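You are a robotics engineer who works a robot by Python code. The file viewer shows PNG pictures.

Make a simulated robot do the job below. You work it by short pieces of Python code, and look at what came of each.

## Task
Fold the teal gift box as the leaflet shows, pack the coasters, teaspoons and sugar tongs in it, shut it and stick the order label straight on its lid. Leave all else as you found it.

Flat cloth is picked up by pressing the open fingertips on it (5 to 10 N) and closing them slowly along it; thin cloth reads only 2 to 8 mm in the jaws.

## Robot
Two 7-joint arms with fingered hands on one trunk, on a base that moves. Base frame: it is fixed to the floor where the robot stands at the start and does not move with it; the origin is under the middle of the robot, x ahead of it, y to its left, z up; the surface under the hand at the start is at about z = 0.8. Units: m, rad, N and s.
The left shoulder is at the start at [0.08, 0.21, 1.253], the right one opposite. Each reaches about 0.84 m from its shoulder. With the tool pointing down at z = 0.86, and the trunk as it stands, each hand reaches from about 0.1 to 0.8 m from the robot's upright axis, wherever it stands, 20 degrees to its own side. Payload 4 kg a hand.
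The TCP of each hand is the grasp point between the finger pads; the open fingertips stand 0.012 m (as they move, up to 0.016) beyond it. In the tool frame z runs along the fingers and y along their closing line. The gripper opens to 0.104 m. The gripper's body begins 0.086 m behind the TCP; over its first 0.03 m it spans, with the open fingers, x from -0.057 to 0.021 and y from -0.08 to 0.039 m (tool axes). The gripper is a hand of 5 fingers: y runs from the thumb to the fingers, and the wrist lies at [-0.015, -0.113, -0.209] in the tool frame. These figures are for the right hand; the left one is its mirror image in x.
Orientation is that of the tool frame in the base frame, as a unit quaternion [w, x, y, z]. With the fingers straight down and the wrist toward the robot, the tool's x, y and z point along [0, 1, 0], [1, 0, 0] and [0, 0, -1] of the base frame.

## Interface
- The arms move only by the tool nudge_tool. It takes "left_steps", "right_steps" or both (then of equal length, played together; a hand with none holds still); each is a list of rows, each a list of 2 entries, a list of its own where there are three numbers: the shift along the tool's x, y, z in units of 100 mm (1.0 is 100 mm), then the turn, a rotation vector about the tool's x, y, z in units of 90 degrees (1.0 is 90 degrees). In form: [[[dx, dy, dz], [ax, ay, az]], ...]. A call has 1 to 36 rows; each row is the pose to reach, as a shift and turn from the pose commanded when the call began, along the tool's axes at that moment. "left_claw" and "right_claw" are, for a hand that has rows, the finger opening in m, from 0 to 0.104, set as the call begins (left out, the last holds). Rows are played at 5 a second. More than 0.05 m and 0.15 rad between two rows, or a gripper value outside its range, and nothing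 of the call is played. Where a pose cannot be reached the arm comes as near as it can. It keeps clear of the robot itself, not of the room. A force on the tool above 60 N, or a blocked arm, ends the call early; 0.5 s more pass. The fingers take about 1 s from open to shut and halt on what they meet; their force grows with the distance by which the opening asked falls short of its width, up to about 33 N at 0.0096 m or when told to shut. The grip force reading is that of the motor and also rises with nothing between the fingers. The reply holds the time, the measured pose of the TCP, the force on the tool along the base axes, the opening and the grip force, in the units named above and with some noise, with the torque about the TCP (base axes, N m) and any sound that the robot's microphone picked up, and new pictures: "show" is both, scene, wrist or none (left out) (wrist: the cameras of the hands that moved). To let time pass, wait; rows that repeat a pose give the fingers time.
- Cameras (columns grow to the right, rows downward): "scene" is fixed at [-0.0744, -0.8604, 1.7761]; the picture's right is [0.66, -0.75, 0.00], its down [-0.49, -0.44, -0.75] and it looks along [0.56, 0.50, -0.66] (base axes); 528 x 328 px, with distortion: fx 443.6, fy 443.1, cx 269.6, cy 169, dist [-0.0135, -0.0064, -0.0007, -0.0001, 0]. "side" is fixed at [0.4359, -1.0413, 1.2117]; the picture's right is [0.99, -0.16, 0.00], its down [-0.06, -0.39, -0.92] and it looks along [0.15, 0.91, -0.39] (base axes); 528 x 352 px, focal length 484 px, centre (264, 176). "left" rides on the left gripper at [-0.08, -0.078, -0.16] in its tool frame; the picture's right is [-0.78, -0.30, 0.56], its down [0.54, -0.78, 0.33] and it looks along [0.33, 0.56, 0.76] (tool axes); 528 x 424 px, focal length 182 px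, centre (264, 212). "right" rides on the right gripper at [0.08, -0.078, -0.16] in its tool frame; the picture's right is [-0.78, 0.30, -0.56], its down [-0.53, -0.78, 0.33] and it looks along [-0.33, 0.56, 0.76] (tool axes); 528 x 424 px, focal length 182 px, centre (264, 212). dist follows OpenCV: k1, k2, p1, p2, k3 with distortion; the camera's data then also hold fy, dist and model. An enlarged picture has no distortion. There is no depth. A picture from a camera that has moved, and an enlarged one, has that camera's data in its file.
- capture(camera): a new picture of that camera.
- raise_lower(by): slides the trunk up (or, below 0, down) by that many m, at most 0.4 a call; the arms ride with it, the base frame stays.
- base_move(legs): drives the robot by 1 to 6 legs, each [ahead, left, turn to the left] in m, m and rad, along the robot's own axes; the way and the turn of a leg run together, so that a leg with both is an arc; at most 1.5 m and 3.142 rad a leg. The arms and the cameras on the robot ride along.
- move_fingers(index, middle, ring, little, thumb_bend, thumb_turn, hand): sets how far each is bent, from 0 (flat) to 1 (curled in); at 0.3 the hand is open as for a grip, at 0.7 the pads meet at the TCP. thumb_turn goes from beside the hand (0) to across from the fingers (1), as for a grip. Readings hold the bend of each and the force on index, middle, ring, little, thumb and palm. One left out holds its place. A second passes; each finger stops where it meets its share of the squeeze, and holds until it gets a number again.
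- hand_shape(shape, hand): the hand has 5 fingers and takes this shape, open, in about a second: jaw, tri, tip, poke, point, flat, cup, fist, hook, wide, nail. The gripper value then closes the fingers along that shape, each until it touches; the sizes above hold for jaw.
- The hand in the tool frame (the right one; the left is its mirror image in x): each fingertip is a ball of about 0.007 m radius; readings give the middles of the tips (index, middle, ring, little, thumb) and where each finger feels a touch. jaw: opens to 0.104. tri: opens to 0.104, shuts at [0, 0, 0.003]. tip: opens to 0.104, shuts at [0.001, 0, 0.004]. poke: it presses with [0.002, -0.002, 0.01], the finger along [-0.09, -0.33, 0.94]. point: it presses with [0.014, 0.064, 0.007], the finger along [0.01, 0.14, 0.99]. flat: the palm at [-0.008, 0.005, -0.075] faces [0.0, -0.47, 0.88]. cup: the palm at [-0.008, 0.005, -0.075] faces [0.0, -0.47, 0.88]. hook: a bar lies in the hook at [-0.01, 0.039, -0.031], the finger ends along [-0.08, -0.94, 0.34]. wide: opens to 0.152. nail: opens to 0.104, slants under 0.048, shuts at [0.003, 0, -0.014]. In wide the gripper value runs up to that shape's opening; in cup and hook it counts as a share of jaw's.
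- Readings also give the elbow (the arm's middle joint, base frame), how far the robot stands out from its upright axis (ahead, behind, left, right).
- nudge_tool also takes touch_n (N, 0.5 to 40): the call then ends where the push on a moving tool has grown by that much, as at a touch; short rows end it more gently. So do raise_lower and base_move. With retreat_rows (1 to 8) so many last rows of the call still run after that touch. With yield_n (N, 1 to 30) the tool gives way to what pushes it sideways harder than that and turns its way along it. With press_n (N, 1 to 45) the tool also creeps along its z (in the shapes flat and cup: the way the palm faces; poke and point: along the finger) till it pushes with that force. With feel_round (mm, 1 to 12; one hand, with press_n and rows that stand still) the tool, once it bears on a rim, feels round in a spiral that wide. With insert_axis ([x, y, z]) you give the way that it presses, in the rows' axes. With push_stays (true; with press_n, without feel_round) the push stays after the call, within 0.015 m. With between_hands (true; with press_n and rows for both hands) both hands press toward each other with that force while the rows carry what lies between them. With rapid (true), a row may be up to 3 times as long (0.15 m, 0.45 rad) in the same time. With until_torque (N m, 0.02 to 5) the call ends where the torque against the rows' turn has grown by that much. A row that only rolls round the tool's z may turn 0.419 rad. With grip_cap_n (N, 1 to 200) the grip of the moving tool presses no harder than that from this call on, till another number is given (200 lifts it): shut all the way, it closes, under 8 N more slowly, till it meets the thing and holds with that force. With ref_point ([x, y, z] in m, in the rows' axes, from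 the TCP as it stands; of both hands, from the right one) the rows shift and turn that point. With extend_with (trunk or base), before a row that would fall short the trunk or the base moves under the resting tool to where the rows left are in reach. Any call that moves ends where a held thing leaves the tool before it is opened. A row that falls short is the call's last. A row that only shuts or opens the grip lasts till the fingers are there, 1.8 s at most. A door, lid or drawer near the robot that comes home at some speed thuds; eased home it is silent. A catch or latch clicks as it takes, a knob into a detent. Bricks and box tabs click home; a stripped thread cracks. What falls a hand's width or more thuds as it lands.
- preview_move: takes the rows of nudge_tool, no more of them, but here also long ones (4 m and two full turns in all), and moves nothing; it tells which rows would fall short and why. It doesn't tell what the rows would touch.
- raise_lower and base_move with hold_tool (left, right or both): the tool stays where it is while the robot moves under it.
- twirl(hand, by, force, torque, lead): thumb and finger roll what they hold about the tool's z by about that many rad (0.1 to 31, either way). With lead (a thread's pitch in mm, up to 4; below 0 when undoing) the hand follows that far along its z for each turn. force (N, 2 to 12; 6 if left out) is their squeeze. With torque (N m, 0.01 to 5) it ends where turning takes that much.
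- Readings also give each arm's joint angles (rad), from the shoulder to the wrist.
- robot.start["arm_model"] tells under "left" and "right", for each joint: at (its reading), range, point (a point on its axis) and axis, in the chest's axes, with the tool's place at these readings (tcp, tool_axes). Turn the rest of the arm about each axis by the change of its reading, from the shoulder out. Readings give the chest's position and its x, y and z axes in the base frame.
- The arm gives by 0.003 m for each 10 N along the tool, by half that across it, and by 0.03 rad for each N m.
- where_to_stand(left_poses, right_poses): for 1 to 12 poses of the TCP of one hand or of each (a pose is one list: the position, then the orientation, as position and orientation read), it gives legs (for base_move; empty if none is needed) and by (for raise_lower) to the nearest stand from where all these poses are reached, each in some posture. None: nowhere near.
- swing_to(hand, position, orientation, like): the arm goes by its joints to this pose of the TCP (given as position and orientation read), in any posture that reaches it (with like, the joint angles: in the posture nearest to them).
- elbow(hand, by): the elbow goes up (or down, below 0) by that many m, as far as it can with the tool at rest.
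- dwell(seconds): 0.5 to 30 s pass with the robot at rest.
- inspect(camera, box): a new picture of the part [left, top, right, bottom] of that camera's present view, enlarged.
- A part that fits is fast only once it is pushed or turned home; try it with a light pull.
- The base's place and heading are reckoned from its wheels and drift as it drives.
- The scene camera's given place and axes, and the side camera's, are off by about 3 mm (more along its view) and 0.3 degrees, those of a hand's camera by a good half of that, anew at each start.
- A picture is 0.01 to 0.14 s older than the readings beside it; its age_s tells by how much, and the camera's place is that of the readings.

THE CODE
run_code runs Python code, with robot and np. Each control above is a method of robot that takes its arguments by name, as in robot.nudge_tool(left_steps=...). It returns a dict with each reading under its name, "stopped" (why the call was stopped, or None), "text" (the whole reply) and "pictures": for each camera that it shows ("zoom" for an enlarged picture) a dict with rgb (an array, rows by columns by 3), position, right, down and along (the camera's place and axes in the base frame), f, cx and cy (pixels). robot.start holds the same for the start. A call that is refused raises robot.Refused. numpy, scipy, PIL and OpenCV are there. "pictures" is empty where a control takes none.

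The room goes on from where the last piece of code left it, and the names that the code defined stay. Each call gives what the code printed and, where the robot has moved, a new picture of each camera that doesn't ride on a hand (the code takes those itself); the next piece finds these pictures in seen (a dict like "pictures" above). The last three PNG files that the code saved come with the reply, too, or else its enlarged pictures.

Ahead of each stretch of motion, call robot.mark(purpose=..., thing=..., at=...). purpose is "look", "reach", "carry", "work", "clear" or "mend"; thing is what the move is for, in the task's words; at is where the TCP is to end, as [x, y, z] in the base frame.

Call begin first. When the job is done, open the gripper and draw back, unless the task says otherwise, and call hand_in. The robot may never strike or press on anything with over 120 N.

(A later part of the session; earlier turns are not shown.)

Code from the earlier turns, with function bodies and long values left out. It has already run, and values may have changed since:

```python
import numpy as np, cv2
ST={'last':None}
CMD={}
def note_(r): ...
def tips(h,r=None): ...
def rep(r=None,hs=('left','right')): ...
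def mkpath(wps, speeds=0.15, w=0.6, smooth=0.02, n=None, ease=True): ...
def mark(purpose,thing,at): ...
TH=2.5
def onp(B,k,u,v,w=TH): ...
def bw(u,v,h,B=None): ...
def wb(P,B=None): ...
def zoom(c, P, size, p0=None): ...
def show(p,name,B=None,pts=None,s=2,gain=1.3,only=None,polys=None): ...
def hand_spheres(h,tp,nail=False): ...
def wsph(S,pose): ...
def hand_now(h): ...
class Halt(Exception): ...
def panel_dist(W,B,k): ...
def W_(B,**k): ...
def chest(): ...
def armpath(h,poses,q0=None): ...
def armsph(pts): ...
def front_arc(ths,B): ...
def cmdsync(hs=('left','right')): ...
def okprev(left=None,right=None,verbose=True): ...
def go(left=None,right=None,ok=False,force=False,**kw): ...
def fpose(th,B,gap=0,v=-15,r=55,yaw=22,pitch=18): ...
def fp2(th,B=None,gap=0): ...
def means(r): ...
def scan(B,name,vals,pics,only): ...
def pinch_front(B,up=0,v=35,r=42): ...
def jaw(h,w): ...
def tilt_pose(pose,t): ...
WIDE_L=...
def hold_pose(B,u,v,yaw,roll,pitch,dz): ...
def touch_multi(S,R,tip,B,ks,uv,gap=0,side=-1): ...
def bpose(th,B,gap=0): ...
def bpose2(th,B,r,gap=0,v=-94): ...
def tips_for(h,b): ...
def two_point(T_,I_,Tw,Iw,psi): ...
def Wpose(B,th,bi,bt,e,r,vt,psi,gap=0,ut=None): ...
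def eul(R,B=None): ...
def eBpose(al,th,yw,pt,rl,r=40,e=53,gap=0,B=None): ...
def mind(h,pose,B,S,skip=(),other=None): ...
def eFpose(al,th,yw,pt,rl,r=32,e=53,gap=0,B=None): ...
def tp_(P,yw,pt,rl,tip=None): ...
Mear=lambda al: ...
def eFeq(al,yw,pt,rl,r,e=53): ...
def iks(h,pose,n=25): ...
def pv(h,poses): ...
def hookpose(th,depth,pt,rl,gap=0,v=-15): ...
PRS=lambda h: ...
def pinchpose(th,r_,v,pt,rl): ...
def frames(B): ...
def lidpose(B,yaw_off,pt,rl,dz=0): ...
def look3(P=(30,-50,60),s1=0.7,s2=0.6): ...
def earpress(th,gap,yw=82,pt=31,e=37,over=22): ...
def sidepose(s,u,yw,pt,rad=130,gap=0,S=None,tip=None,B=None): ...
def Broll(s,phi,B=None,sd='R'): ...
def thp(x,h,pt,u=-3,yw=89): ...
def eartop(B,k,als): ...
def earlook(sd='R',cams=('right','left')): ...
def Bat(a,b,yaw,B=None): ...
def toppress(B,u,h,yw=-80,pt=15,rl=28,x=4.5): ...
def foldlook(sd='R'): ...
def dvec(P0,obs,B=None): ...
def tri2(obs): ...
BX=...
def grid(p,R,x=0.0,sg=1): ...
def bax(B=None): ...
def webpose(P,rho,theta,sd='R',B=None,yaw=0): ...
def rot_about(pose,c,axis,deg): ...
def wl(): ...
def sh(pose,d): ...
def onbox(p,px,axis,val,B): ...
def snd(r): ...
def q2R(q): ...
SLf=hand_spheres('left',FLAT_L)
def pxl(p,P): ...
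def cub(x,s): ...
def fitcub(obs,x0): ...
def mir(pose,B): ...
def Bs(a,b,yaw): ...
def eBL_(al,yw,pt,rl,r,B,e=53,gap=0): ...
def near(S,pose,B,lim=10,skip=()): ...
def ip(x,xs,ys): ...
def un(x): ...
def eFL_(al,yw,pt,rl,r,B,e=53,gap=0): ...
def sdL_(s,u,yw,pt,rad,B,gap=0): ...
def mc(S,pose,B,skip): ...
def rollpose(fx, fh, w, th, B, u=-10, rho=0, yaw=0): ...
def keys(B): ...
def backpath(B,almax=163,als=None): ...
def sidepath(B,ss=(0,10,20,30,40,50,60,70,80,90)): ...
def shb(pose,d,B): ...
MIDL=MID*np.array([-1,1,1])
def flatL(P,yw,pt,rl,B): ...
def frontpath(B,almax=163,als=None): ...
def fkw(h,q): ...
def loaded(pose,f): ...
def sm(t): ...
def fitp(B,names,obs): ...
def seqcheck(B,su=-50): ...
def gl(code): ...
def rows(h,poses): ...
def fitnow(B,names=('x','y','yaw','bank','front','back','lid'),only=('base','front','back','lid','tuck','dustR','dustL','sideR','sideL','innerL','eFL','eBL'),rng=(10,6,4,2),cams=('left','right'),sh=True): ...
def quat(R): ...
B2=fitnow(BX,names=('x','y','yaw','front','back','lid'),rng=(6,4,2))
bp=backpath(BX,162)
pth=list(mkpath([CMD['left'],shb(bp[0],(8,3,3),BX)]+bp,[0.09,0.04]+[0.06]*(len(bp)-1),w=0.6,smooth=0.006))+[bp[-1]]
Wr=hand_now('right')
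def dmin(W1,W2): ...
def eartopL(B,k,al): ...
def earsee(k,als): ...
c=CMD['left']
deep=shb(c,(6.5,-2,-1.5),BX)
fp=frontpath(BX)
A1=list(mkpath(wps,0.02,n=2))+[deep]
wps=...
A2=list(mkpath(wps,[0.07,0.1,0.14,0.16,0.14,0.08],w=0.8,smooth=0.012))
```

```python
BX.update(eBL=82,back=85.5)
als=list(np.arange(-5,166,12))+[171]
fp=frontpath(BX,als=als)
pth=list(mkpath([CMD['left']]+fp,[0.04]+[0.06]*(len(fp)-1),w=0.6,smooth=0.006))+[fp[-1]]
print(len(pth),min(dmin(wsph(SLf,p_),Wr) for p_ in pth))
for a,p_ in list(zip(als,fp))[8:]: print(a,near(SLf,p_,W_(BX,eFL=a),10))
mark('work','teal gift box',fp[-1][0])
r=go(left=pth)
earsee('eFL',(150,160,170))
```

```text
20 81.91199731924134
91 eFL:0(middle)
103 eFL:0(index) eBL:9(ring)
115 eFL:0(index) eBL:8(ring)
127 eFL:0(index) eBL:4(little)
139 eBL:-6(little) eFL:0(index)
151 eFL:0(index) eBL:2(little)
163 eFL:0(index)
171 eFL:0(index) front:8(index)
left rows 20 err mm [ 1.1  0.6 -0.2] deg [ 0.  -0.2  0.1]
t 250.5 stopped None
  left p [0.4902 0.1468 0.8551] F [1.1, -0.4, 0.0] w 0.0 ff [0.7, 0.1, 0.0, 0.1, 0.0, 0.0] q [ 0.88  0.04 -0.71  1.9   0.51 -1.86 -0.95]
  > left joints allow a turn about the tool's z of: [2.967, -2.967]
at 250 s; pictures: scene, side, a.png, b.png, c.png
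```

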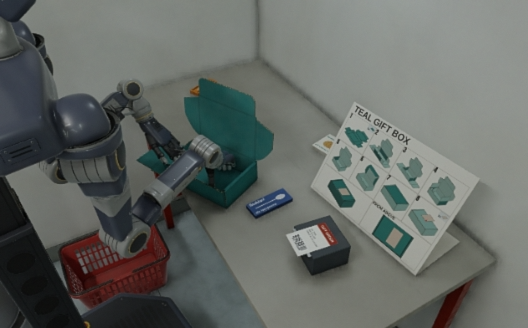

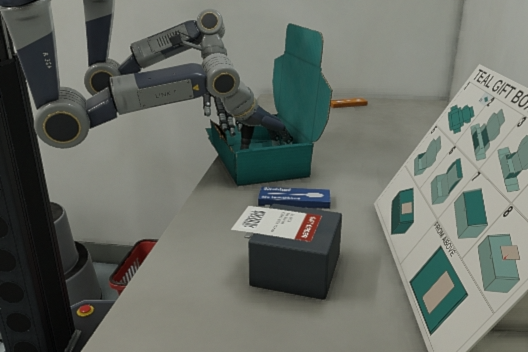

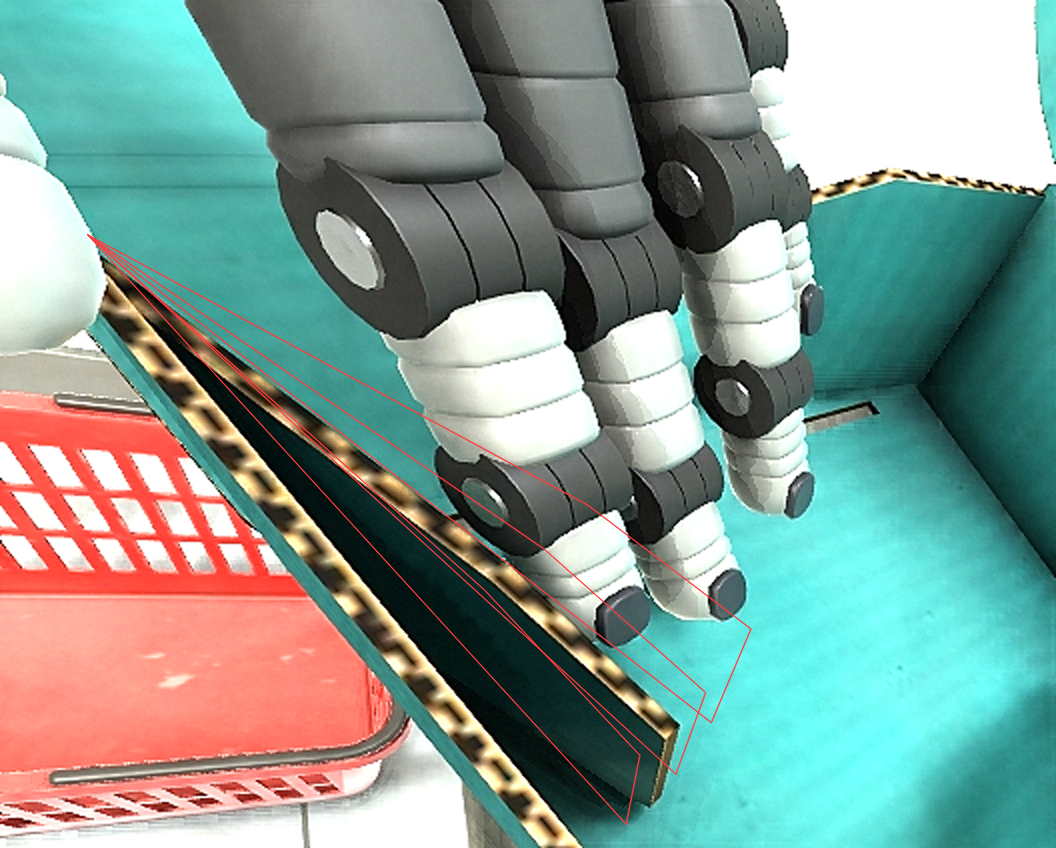

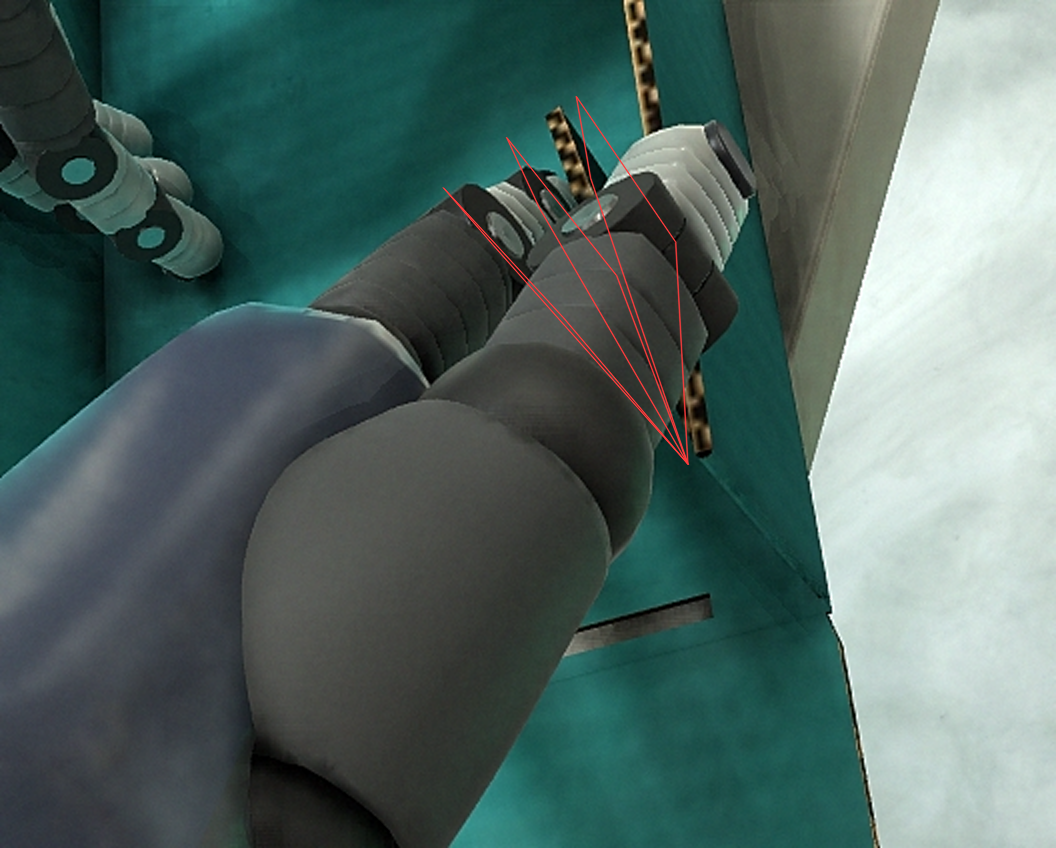

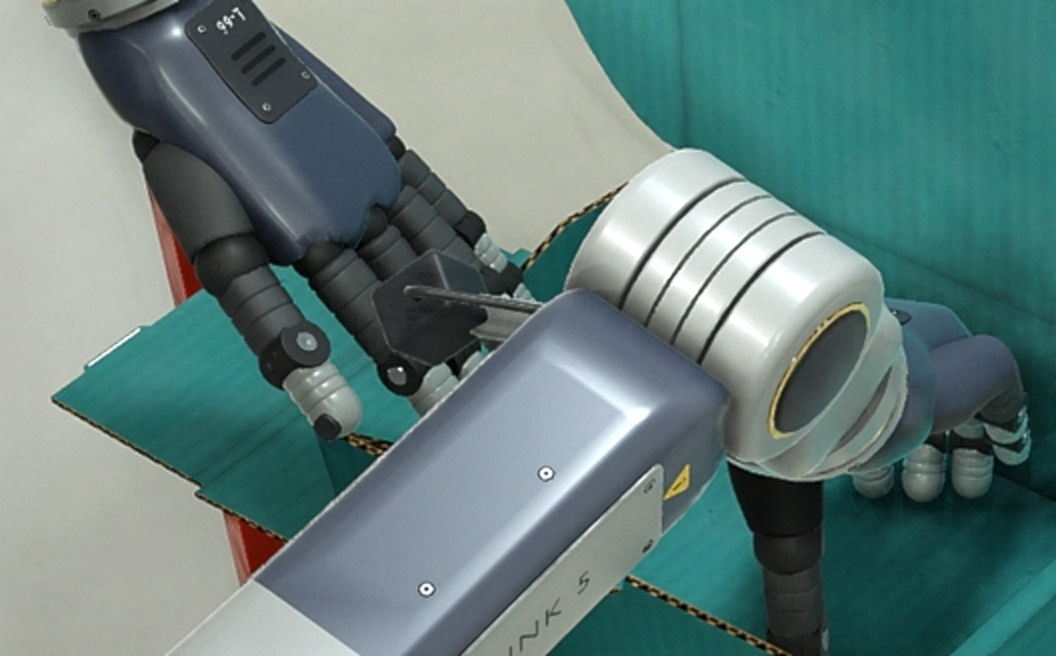

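```python
c=CMD['left']; deep=shb(c,(-4.5,0,-0.5),BX)
sp_=sidepath(BX)
s0=shb(sp_[0],(0,0,-6),BX)
wps=[deep,shb(fp[13],(0,0,8),BX),shb(fp[11],(-3,0,12),BX),shb(fp[9],(-3,2,10),BX),flatL((-38,150,52),64,2,5,BX),flatL((-85,195,45),54,10,2,BX),flatL((-125,235,15),46,22,0,BX),shb(s0,(-55,5,0),BX),s0]
A2=list(mkpath(wps,[0.06,0.07,0.07,0.1,0.15,0.15,0.12,0.09],w=0.8,smooth=0.01))
for p_ in A2: print(np.round(wb(p_[0]+p_[1]@MIDL,BX)),near(SLf,p_,W_(BX,eFL=82),12,skip=('eFL',)))
print(len(A2),pv('left',[deep]+A2+sp_[1:]))
```

```text
[-47.  68.  50.] front:5(index)
[-39.  75.  54.] 
[-32.  85.  57.] eBL:3(little)
[-29.  99.  57.] eBL:5(little)
[-28. 112.  55.] 
[-31. 127.  52.] 
[-37. 145.  52.] 
[-52. 163.  50.] 
[-70. 181.  47.] 
[-89. 199.  41.] 
[-105.  215.   30.] 
[-119.  231.   17.] 
[-118.  242.    3.] 
[-110.  251.  -11.] 
[-99. 257. -21.] 
[-83. 256. -23.] 
[-66. 254. -23.] innerL:11(middle)
[-53. 253. -23.] innerL:6(middle)
[-50. 253. -23.] innerL:6(middle)
19 ['every row is in reach']
at 250 s; pictures: scene, side
```

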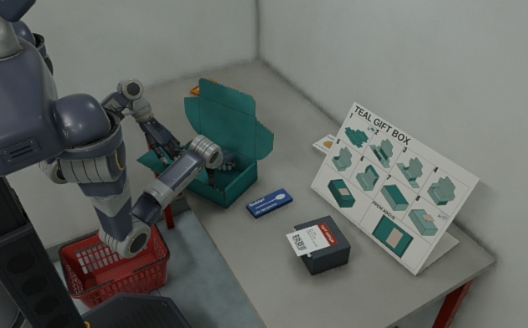

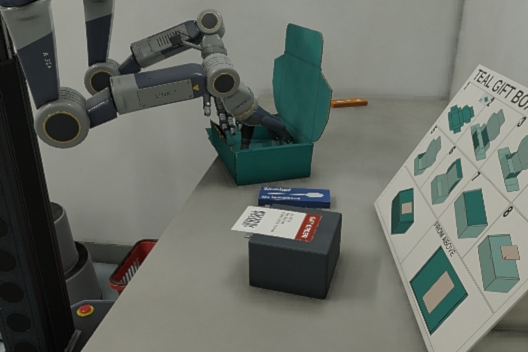

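```python
r=go(left=[shb(c,(-2.5,0,-0.3),BX),deep])
show(zoom('right',bw(-55,100,55),0.16),'d.png',None,gain=2.0,polys=[eartopL(BX,'eFL',a) for a in (160,170,180)])
mark('reach','teal gift box',A2[-1][0])
r=go(left=A2)
show(zoom('right',bw(-10,120,45),0.26),'a.png',None,gain=1.8,polys=[eartopL(BX,k,a)[:3] for a in (70,80,90) for k in('eFL','eBL')])
B2=fitnow(BX,names=('x','y','yaw','front','back','lid','eFL','eBL'),rng=(6,4,2),sh=False) if False else None
show(zoom('scene',bw(0,150,30),0.45),'c.png',W_(BX,eFL=82),gain=1.6)
```

```text
left rows 2 err mm [-0.3  0.5 -0.1] deg [-0.1 -0.2  0.2]
t 251.3 stopped None
  left p [0.4844 0.1461 0.8547] F [1.4, -0.7, -0.1] w 0.0961 ff [0.8, 0.0, 0.1, 0.0, 0.0, 0.0] q [ 0.88  0.01 -0.71  1.92  0.49 -1.86 -0.96]
  > left joints allow a turn about the tool's z of: [3.142, -1.222]
left rows 19 err mm [ 2.2  0.4 -0.9] deg [ 0.1 -0.  -0.3]
t 255.5 stopped None
  left p [0.442  0.2781 0.7069] F [-0.3, 0.2, -0.2] w 0.0002 ff [0.1, 0.1, 0.0, 0.1, 0.0, 0.1] q [ 1.38 -0.2   0.1   1.25  1.04 -1.7  -2.22]
  > left joints allow a turn about the tool's z of: [1.222, -2.094]
at 256 s; pictures: scene, side, d.png, a.png, c.png
```

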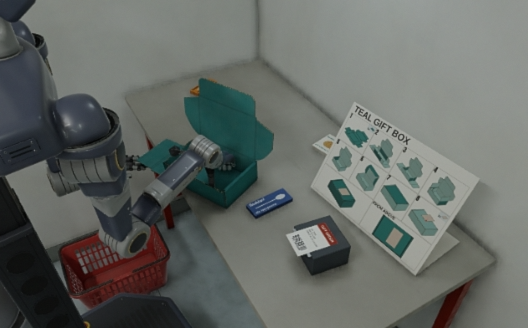

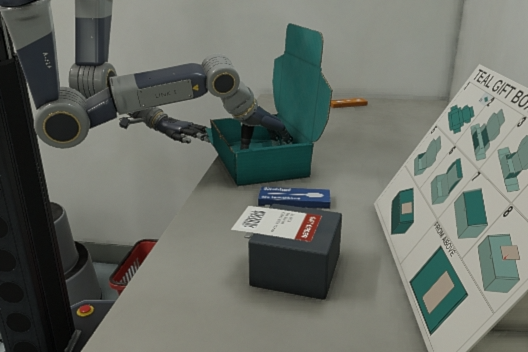

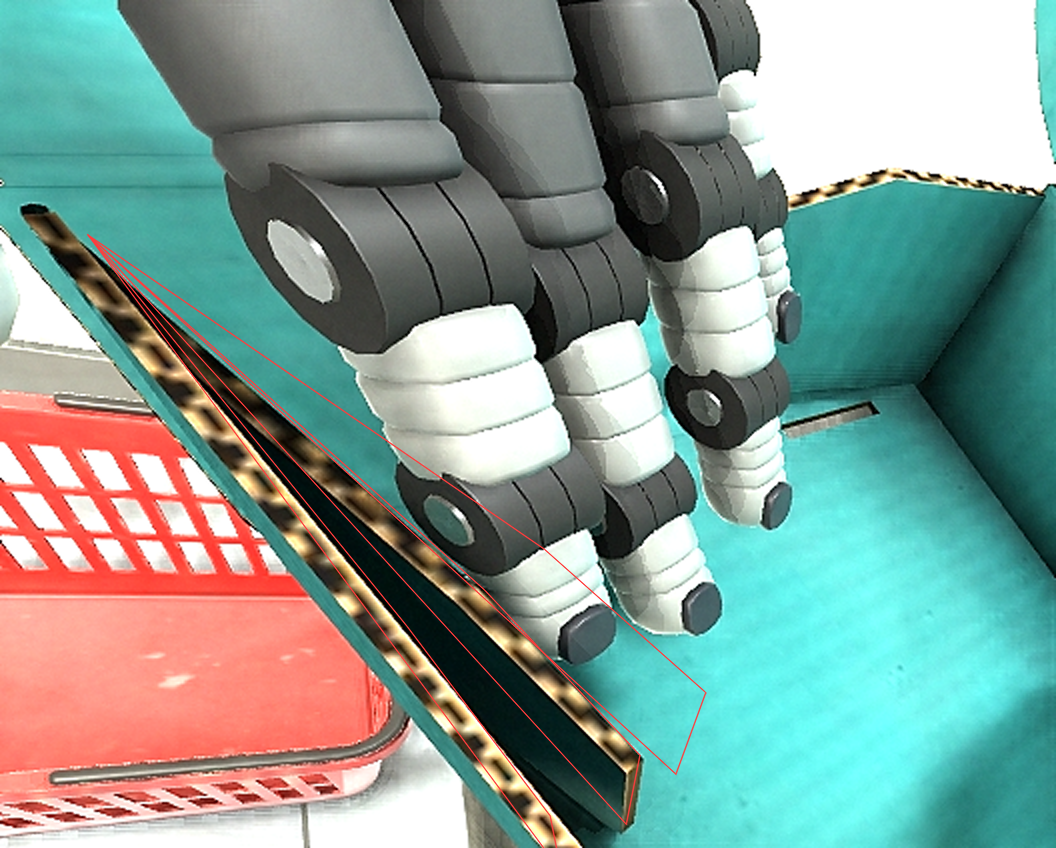

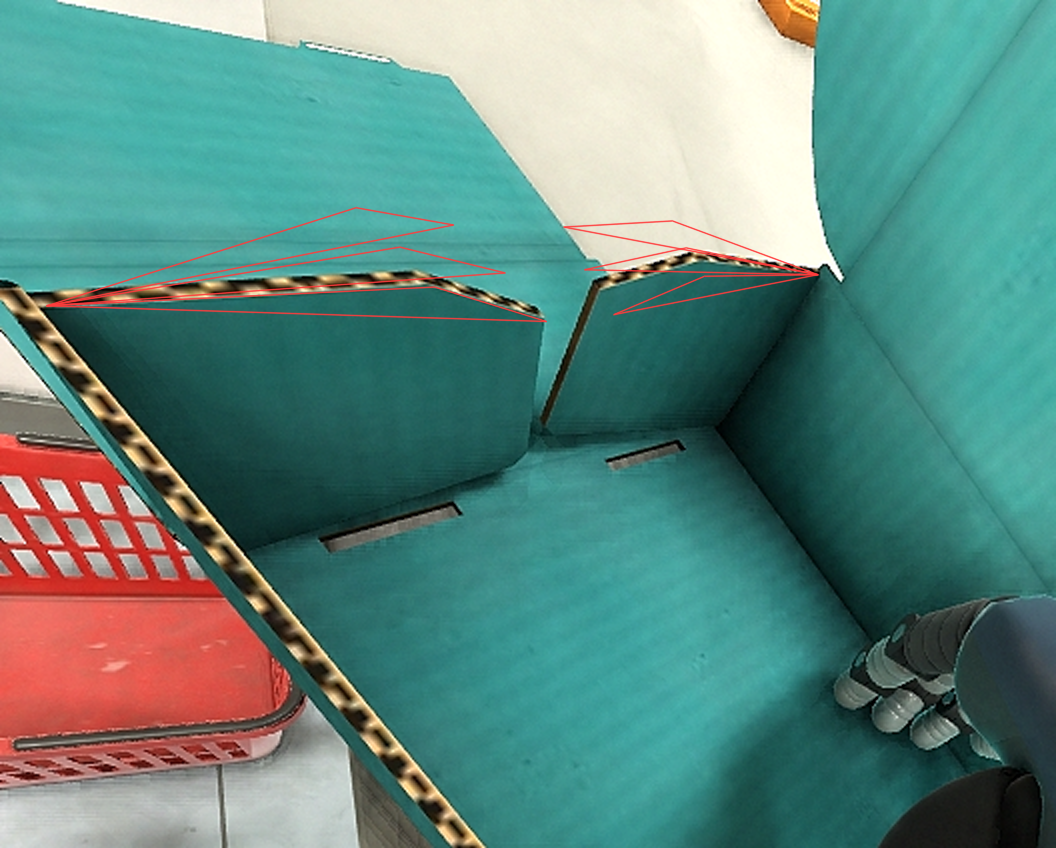

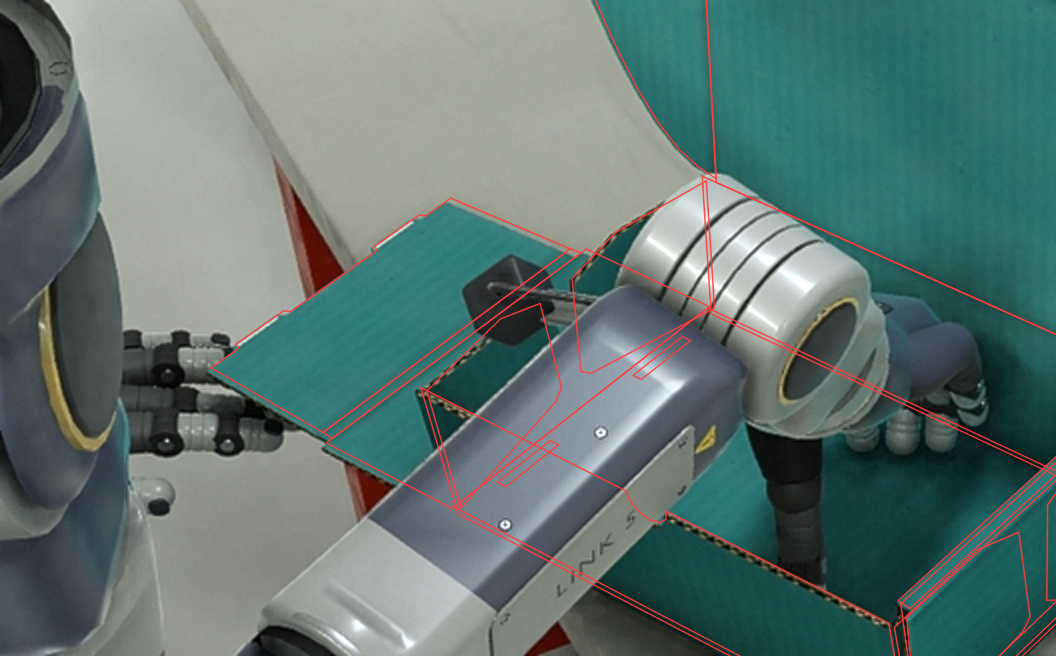

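```python
BX.update(eFL=88,front=85.3)
def sidepath(B,ss=(0,8,16,24,32,40,50,60,70,80,89)):
    return [sdL_(s,ip(s,[0,25,90],[-50,-45,0]),ip(s,[0,15,90],[45,47,90]),ip(s,[0,90],[30,28]),ip(s,[0,90],[130,140]),B) for s in ss]
sp_=sidepath(BX)
pth=list(mkpath([CMD['left']]+sp_,[0.04,0.05]+[0.08]*(len(sp_)-2),w=0.6,smooth=0.006))
print(len(pth),pv('left',pth))
for s,p_ in zip((0,8,16,24,32,40,50,60,70,80,89),sp_): print(s,near(SLf,p_,W_(BX,sideL=s),20))
mark('work','teal gift box',sp_[-1][0])
r=go(left=pth)
def Lview(B,extra=None):
    show(zoom('right',bw(-10,115,75),0.3),'a.png',B,gain=1.8,only=['sideL','stripL','innerL','eFL','eBL','base'])
    show(zoom('left',bw(-30,115,75),0.3),'b.png',B,gain=1.8,only=['sideL','stripL','innerL','eFL','front'])
    show(zoom('side',bw(0,120,90),0.3),'c.png',None,gain=1.8)
Lview(W_(BX,sideL=88,eFL=90,eBL=90))
```

```text
18 ['every row is in reach']
0 innerL:0(middle)
8 innerL:0(middle)
16 innerL:0(middle)
24 innerL:0(index)
32 innerL:0(middle)
40 innerL:0(middle)
50 innerL:0(middle)
60 innerL:0(middle)
70 innerL:0(middle)
80 innerL:0(middle)
89 innerL:0(middle)
left rows 18 err mm [-0.2 -0.2  0.5] deg [-0.2 -0.   0.2]
t 259.7 stopped None
  left p [0.5531 0.206  0.8747] F [0.3, 1.4, 1.4] w 0.0002 ff [0.0, 0.9, 0.0, 0.0, 0.1, 0.0] q [ 0.97  0.22 -0.3   1.45  1.21 -1.94 -1.63]
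  > left joints allow a turn about the tool's z of: [1.92, -2.967]
at 260 s; pictures: scene, side, a.png, b.png, c.png
```

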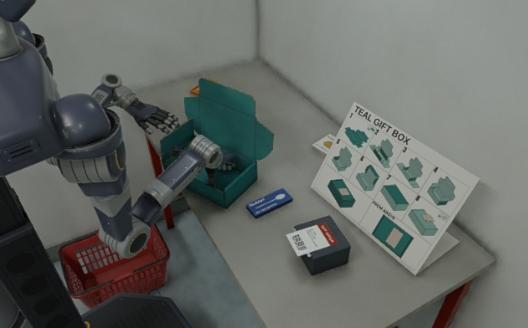

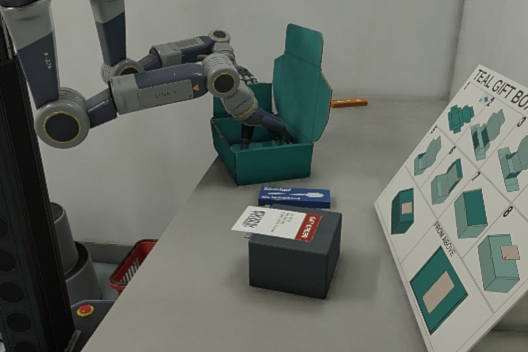

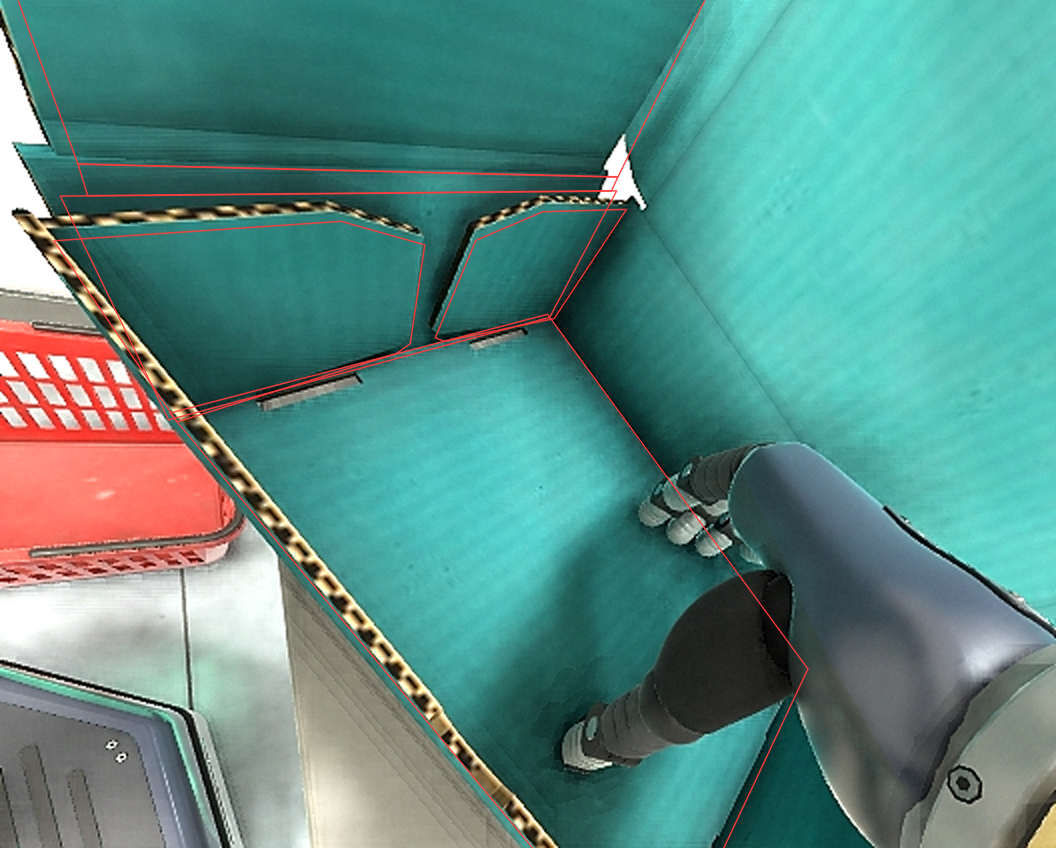

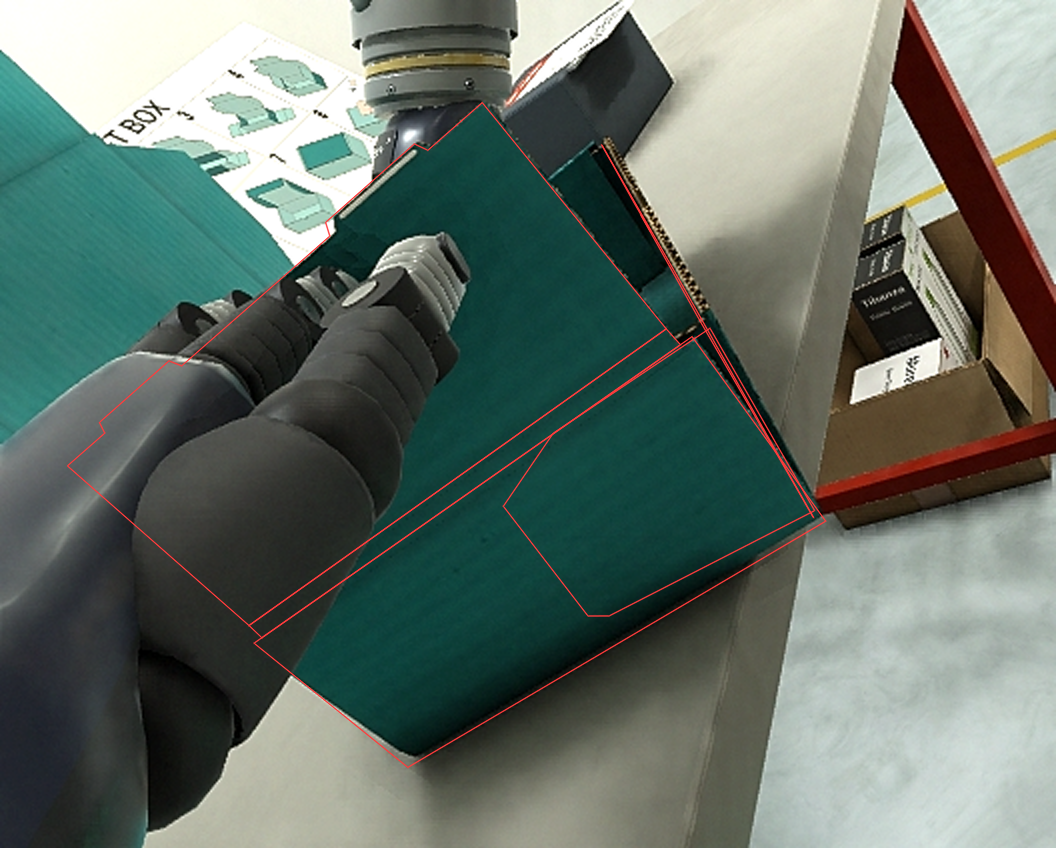

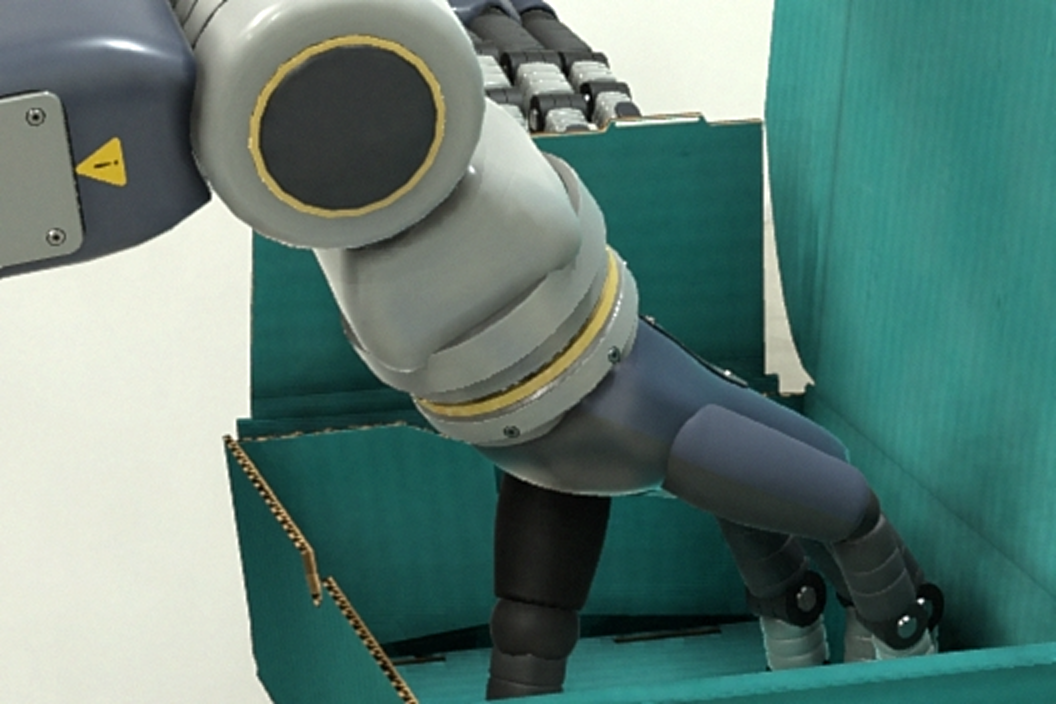

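```python
def tipxy(phi,r,A=None):
    A=np.radians(phi/2 if A is None else A); f=np.radians(phi)
    Bx,Bh=6.2*np.sin(A),75.2+6.2*np.cos(A)
    return Bx+r*np.sin(f)-8.3*np.cos(f), Bh+r*np.cos(f)+8.3*np.sin(f)
def rollst(phi,r,w=0.05,thmax=36,xt=-9.5,u=5,rho=0,th=None):
    fx,fh=tipxy(phi,r); D=w*1000+14.5
    if th is None: th=min(thmax,np.degrees(np.arccos(min(1,(fx-xt)/D))))
    return rollpose(fx,fh,w,th,BX,u=u,rho=rho),th
S50=hand_spheres('left',jaw('left',0.05))
PL=[(0,52,30),(15,54,32),(30,54,34),(45,51,36),(60,46,38),(75,42,38),(90,39,38),(100,39,38),(110,44,38),(120,50,38),(130,56,38)]
RP=[]
for phi,r_,tm in PL:
    p_,th=rollst(phi,r_,thmax=tm); RP.append(p_); T=wb(p_[0]+jaw('left',0.05)@p_[1].T,BX)
    print(phi,round(th),'finger',np.round([123-T[1][1],T[1][2]]),'thumb',np.round([123-T[4][1],T[4][2]]),near(S50,p_,W_(BX,sideL=90,stripL=phi/2,innerL=phi/2,eFL=90,eBL=90),9),round(dmin(wsph(S50,p_),Wr)))
ap=armpath('left',mkpath([CMD['left']]+RP,0.06)); print(np.round([a[0][5] for a in ap],2),max(a[1] for a in ap))
Sw=hand_spheres('left',np.array(WIDE_L)); print(near(Sw,CMD['left'],W_(BX,sideL=80),40))
```

```text
0 30 finger [ -8. 133.] thumb [-64. 102.] innerL:-1(middle) 121
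15 32 finger [  7. 136.] thumb [-48. 103.] innerL:0(index) 107
30 34 finger [ 21. 132.] thumb [-32.  97.] innerL:0(index) 92
45 36 finger [ 33. 123.] thumb [-20.  86.] innerL:0(index) 79
60 38 finger [ 39. 111.] thumb [-12.  72.] innerL:1(index) sideL:4(thumb) stripL:5(thumb) 70
75 37 finger [42. 99.] thumb [-10.  62.] innerL:1(index) sideL:1(thumb) eBL:6(thumb) stripL:8(thumb) 65
90 35 finger [43. 88.] thumb [-10.  52.] innerL:1(index) sideL:1(thumb) eBL:6(thumb) 64
100 33 finger [45. 81.] thumb [-10.  47.] innerL:1(index) sideL:1(thumb) eBL:5(thumb) eFL:9(thumb) 63
110 24 finger [49. 72.] thumb [-9. 46.] innerL:1(index) sideL:1(thumb) eBL:5(thumb) eFL:9(thumb) 54
120 15 finger [53. 60.] thumb [-9. 45.] innerL:1(index) sideL:1(thumb) eBL:5(thumb) stripL:8(thumb) eFL:9(thumb) 41
130 11 finger [54. 48.] thumb [-9. 37.] innerL:1(middle) sideL:1(thumb) eBL:5(thumb) stripL:7(thumb) eFL:8(thumb) 37
[-1.93 -1.93 -1.92 -1.91 -1.9  -1.89 -1.87 -1.85 -1.83 -1.81 -1.78 -1.75 -1.72 -1.7  -1.67 -1.65 -1.63 -1.61 -1.59 -1.58 -1.57 -1.57 -1.57 -1.56] 8.536483853420343e-07
innerL:-3(middle)
at 260 s; pictures: none, as the robot has not moved
```

```python
mark('work','teal gift box',RP[0][0])
r=note_(robot.hand_shape(shape='wide',hand='left')); rep(r,('left',))
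c=CMD['left']; g=shb(RP[0],(0,8,0),BX)
r=go(left=[c]+list(mkpath([c,g],0.06,n=6)),left_claw=0.05)
print(r['left_fingertips'],r['left_bend'],r['left_touch']); print(np.round(wb(tips('left'),BX)).tolist())
Lview(W_(BX,sideL=84,eFL=90,eBL=90))
```

```text
t 260.6 stopped None
  left p [0.5533 0.2071 0.8741] F [0.3, 0.2, 0.6] w 0.1278 ff [0.0, 0.0, 0.6, 0.0, 0.0, 0.0] q [ 0.97  0.22 -0.3   1.45  1.21 -1.93 -1.64]
left rows 7 err mm [-0.5  0.   1.2] deg [-0.1 -0.   0.1]
t 264.4 stopped None
  left p [0.5742 0.1592 0.9217] F [-0.6, 0.2, 0.6] w 0.0503 ff [0.1, 0.6, 0.1, 0.0, 0.0, 0.0] q [ 0.85  0.26 -0.33  1.55  1.3  -1.85 -1.44]
  > left joints allow a turn about the tool's z of: [2.094, -2.618]
[[-0.0055, 0.0319, 0.0034], [0.0102, 0.032, 0.0037], [0.0279, 0.0335, -0.0001], [0.0428, 0.0352, -0.0117], [0.0005, -0.0335, 0.0027]] [0.51, 0.51, 0.51, 0.51, 0.5, 1.0] [None, [0.0108, 0.052, -0.0028], None, None, None]
[[-3.0, 140.0, 135.0], [13.0, 140.0, 135.0], [30.0, 140.0, 139.0], [45.0, 145.0, 150.0], [3.0, 197.0, 103.0]]
at 264 s; pictures: scene, side, a.png, b.png, c.png
```

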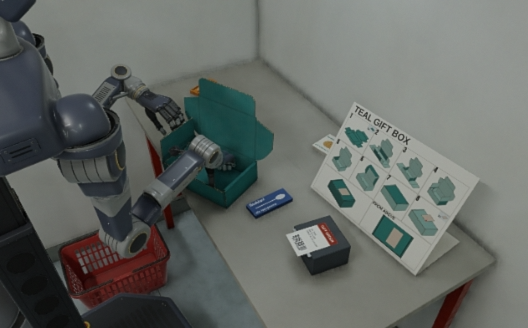

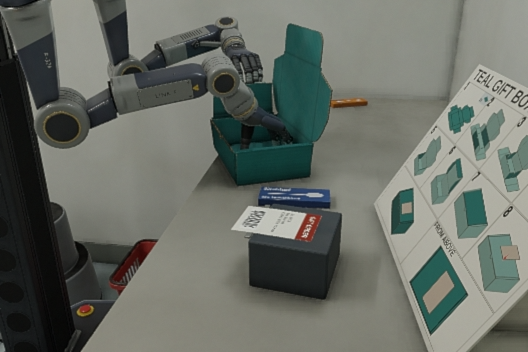

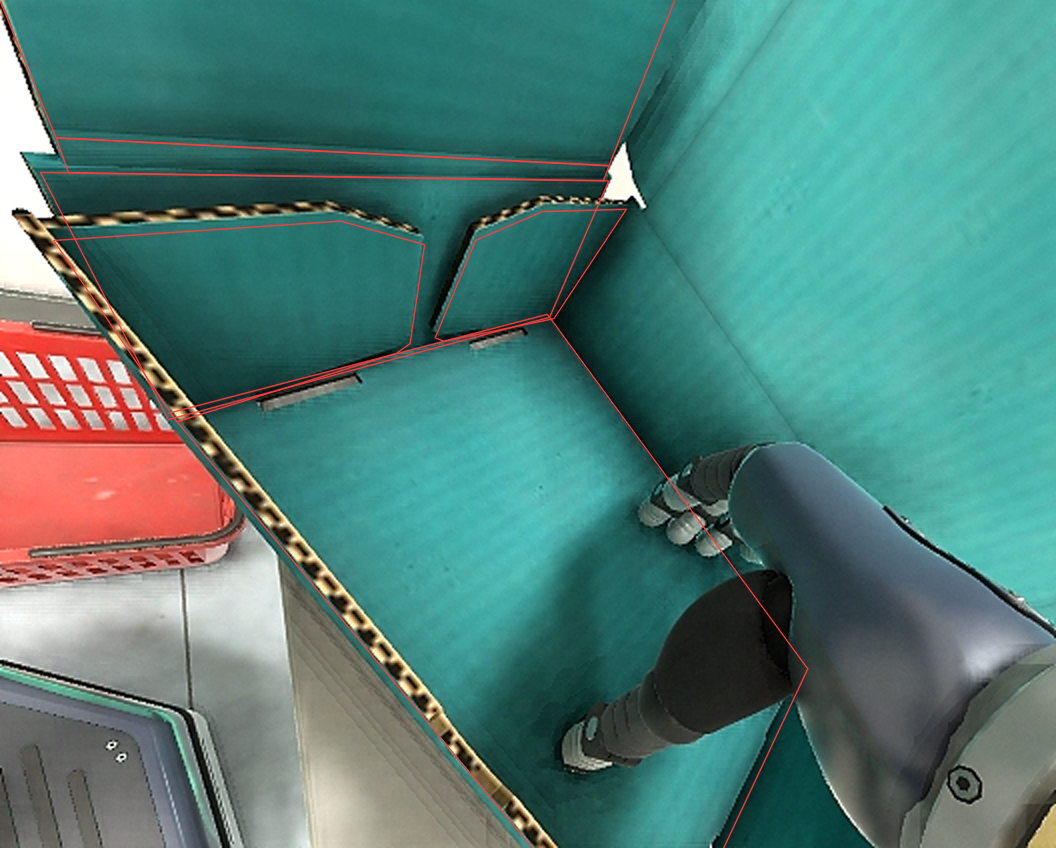

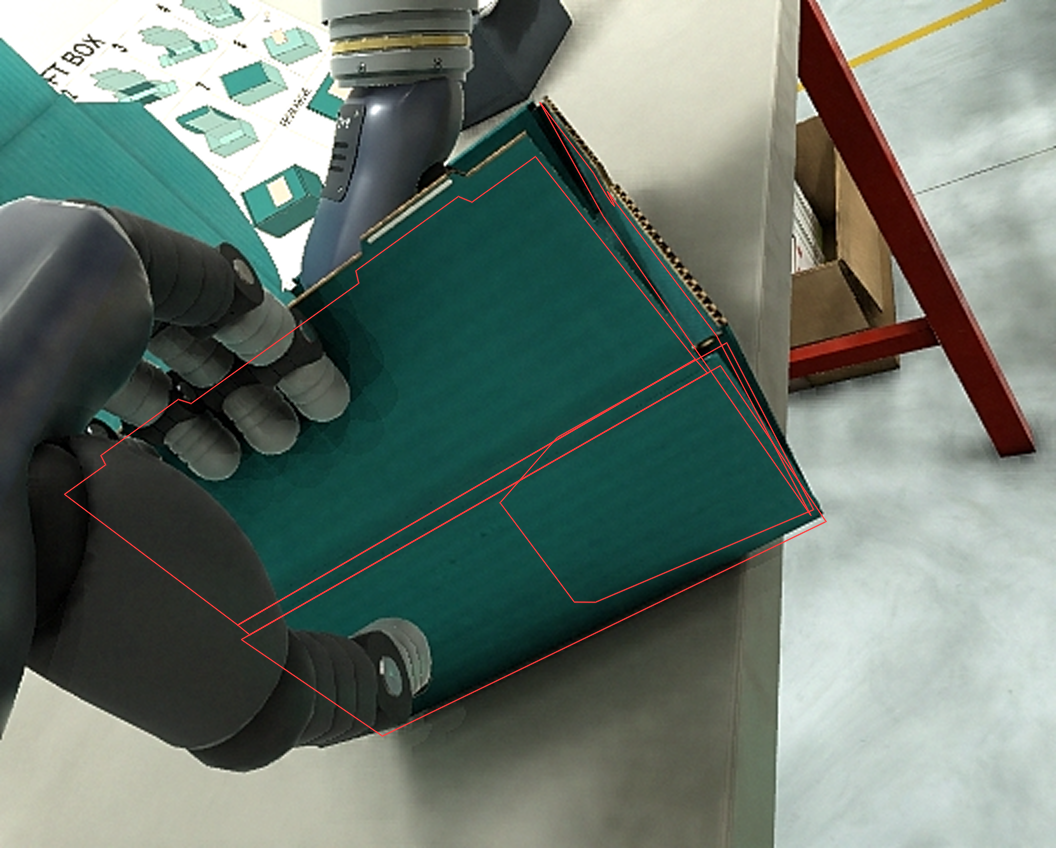

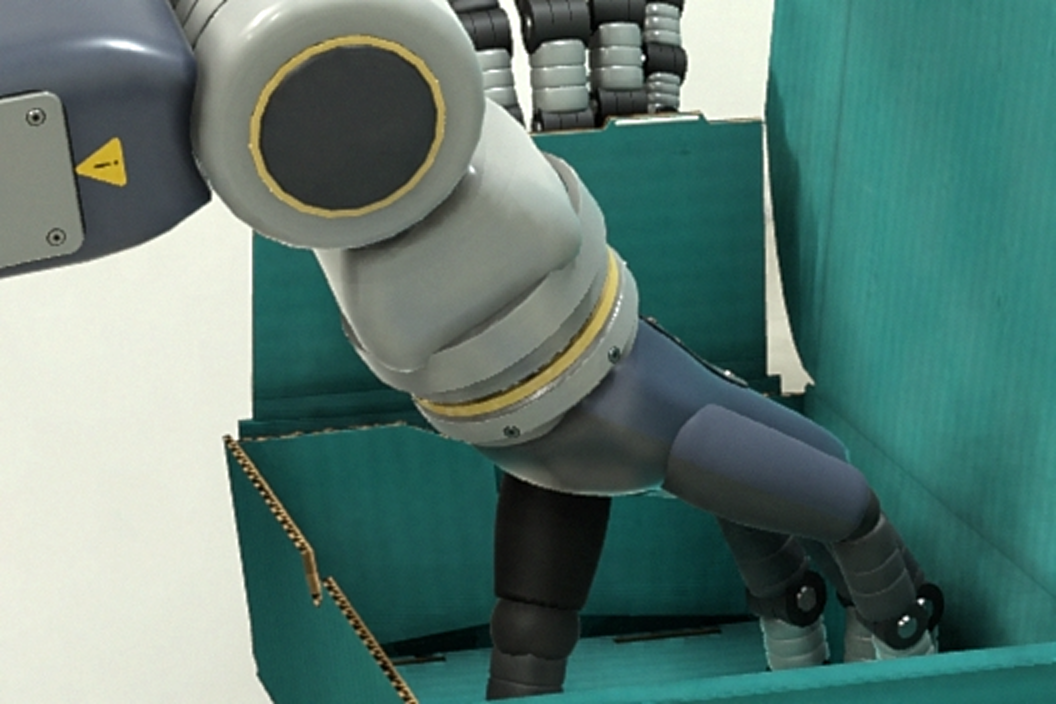

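```python
pth=list(mkpath([CMD['left']]+RP[:7],0.045,w=0.5,smooth=0.004))
mark('work','teal gift box',RP[6][0])
r=go(left=pth)
def Lst():
    T=wb(tips('left'),BX); print('tips(x,h)',np.round(np.c_[123-T[:,1],T[:,2]]).tolist(),'touch',ST['last']['left_touch'],'Fr',ST['last']['right_ft_force'])
    show(zoom('right',bw(-20,105,70),0.22),'a.png',None,gain=2.0)
    show(zoom('left',bw(-65,112,70),0.12),'b.png',None,gain=2.0)
    show(zoom('side',bw(0,110,70),0.25),'c.png',None,gain=2.2)
Lst()
```

```text
left rows 12 err mm [ 0.8 -0.4 -1.1] deg [-0.2  0.   0.1]
t 267.2 stopped None
  left p [0.5832 0.0984 0.8713] F [-0.4, -0.4, 1.7] w 0.0504 ff [0.1, 2.4, 0.0, 0.0, 0.0, 0.0] q [ 0.74  0.19 -0.36  1.41  1.32 -1.65 -1.58]
  > left joints allow a turn about the tool's z of: [2.094, -3.84]
tips(x,h) [[43.0, 87.0], [45.0, 87.0], [43.0, 91.0], [37.0, 101.0], [-10.0, 50.0]] touch [None, [0.0108, 0.0318, 0.012], None, None, None] Fr [0.7, 1.0, 24.1]
at 267 s; pictures: scene, side, a.png, b.png, c.png
```

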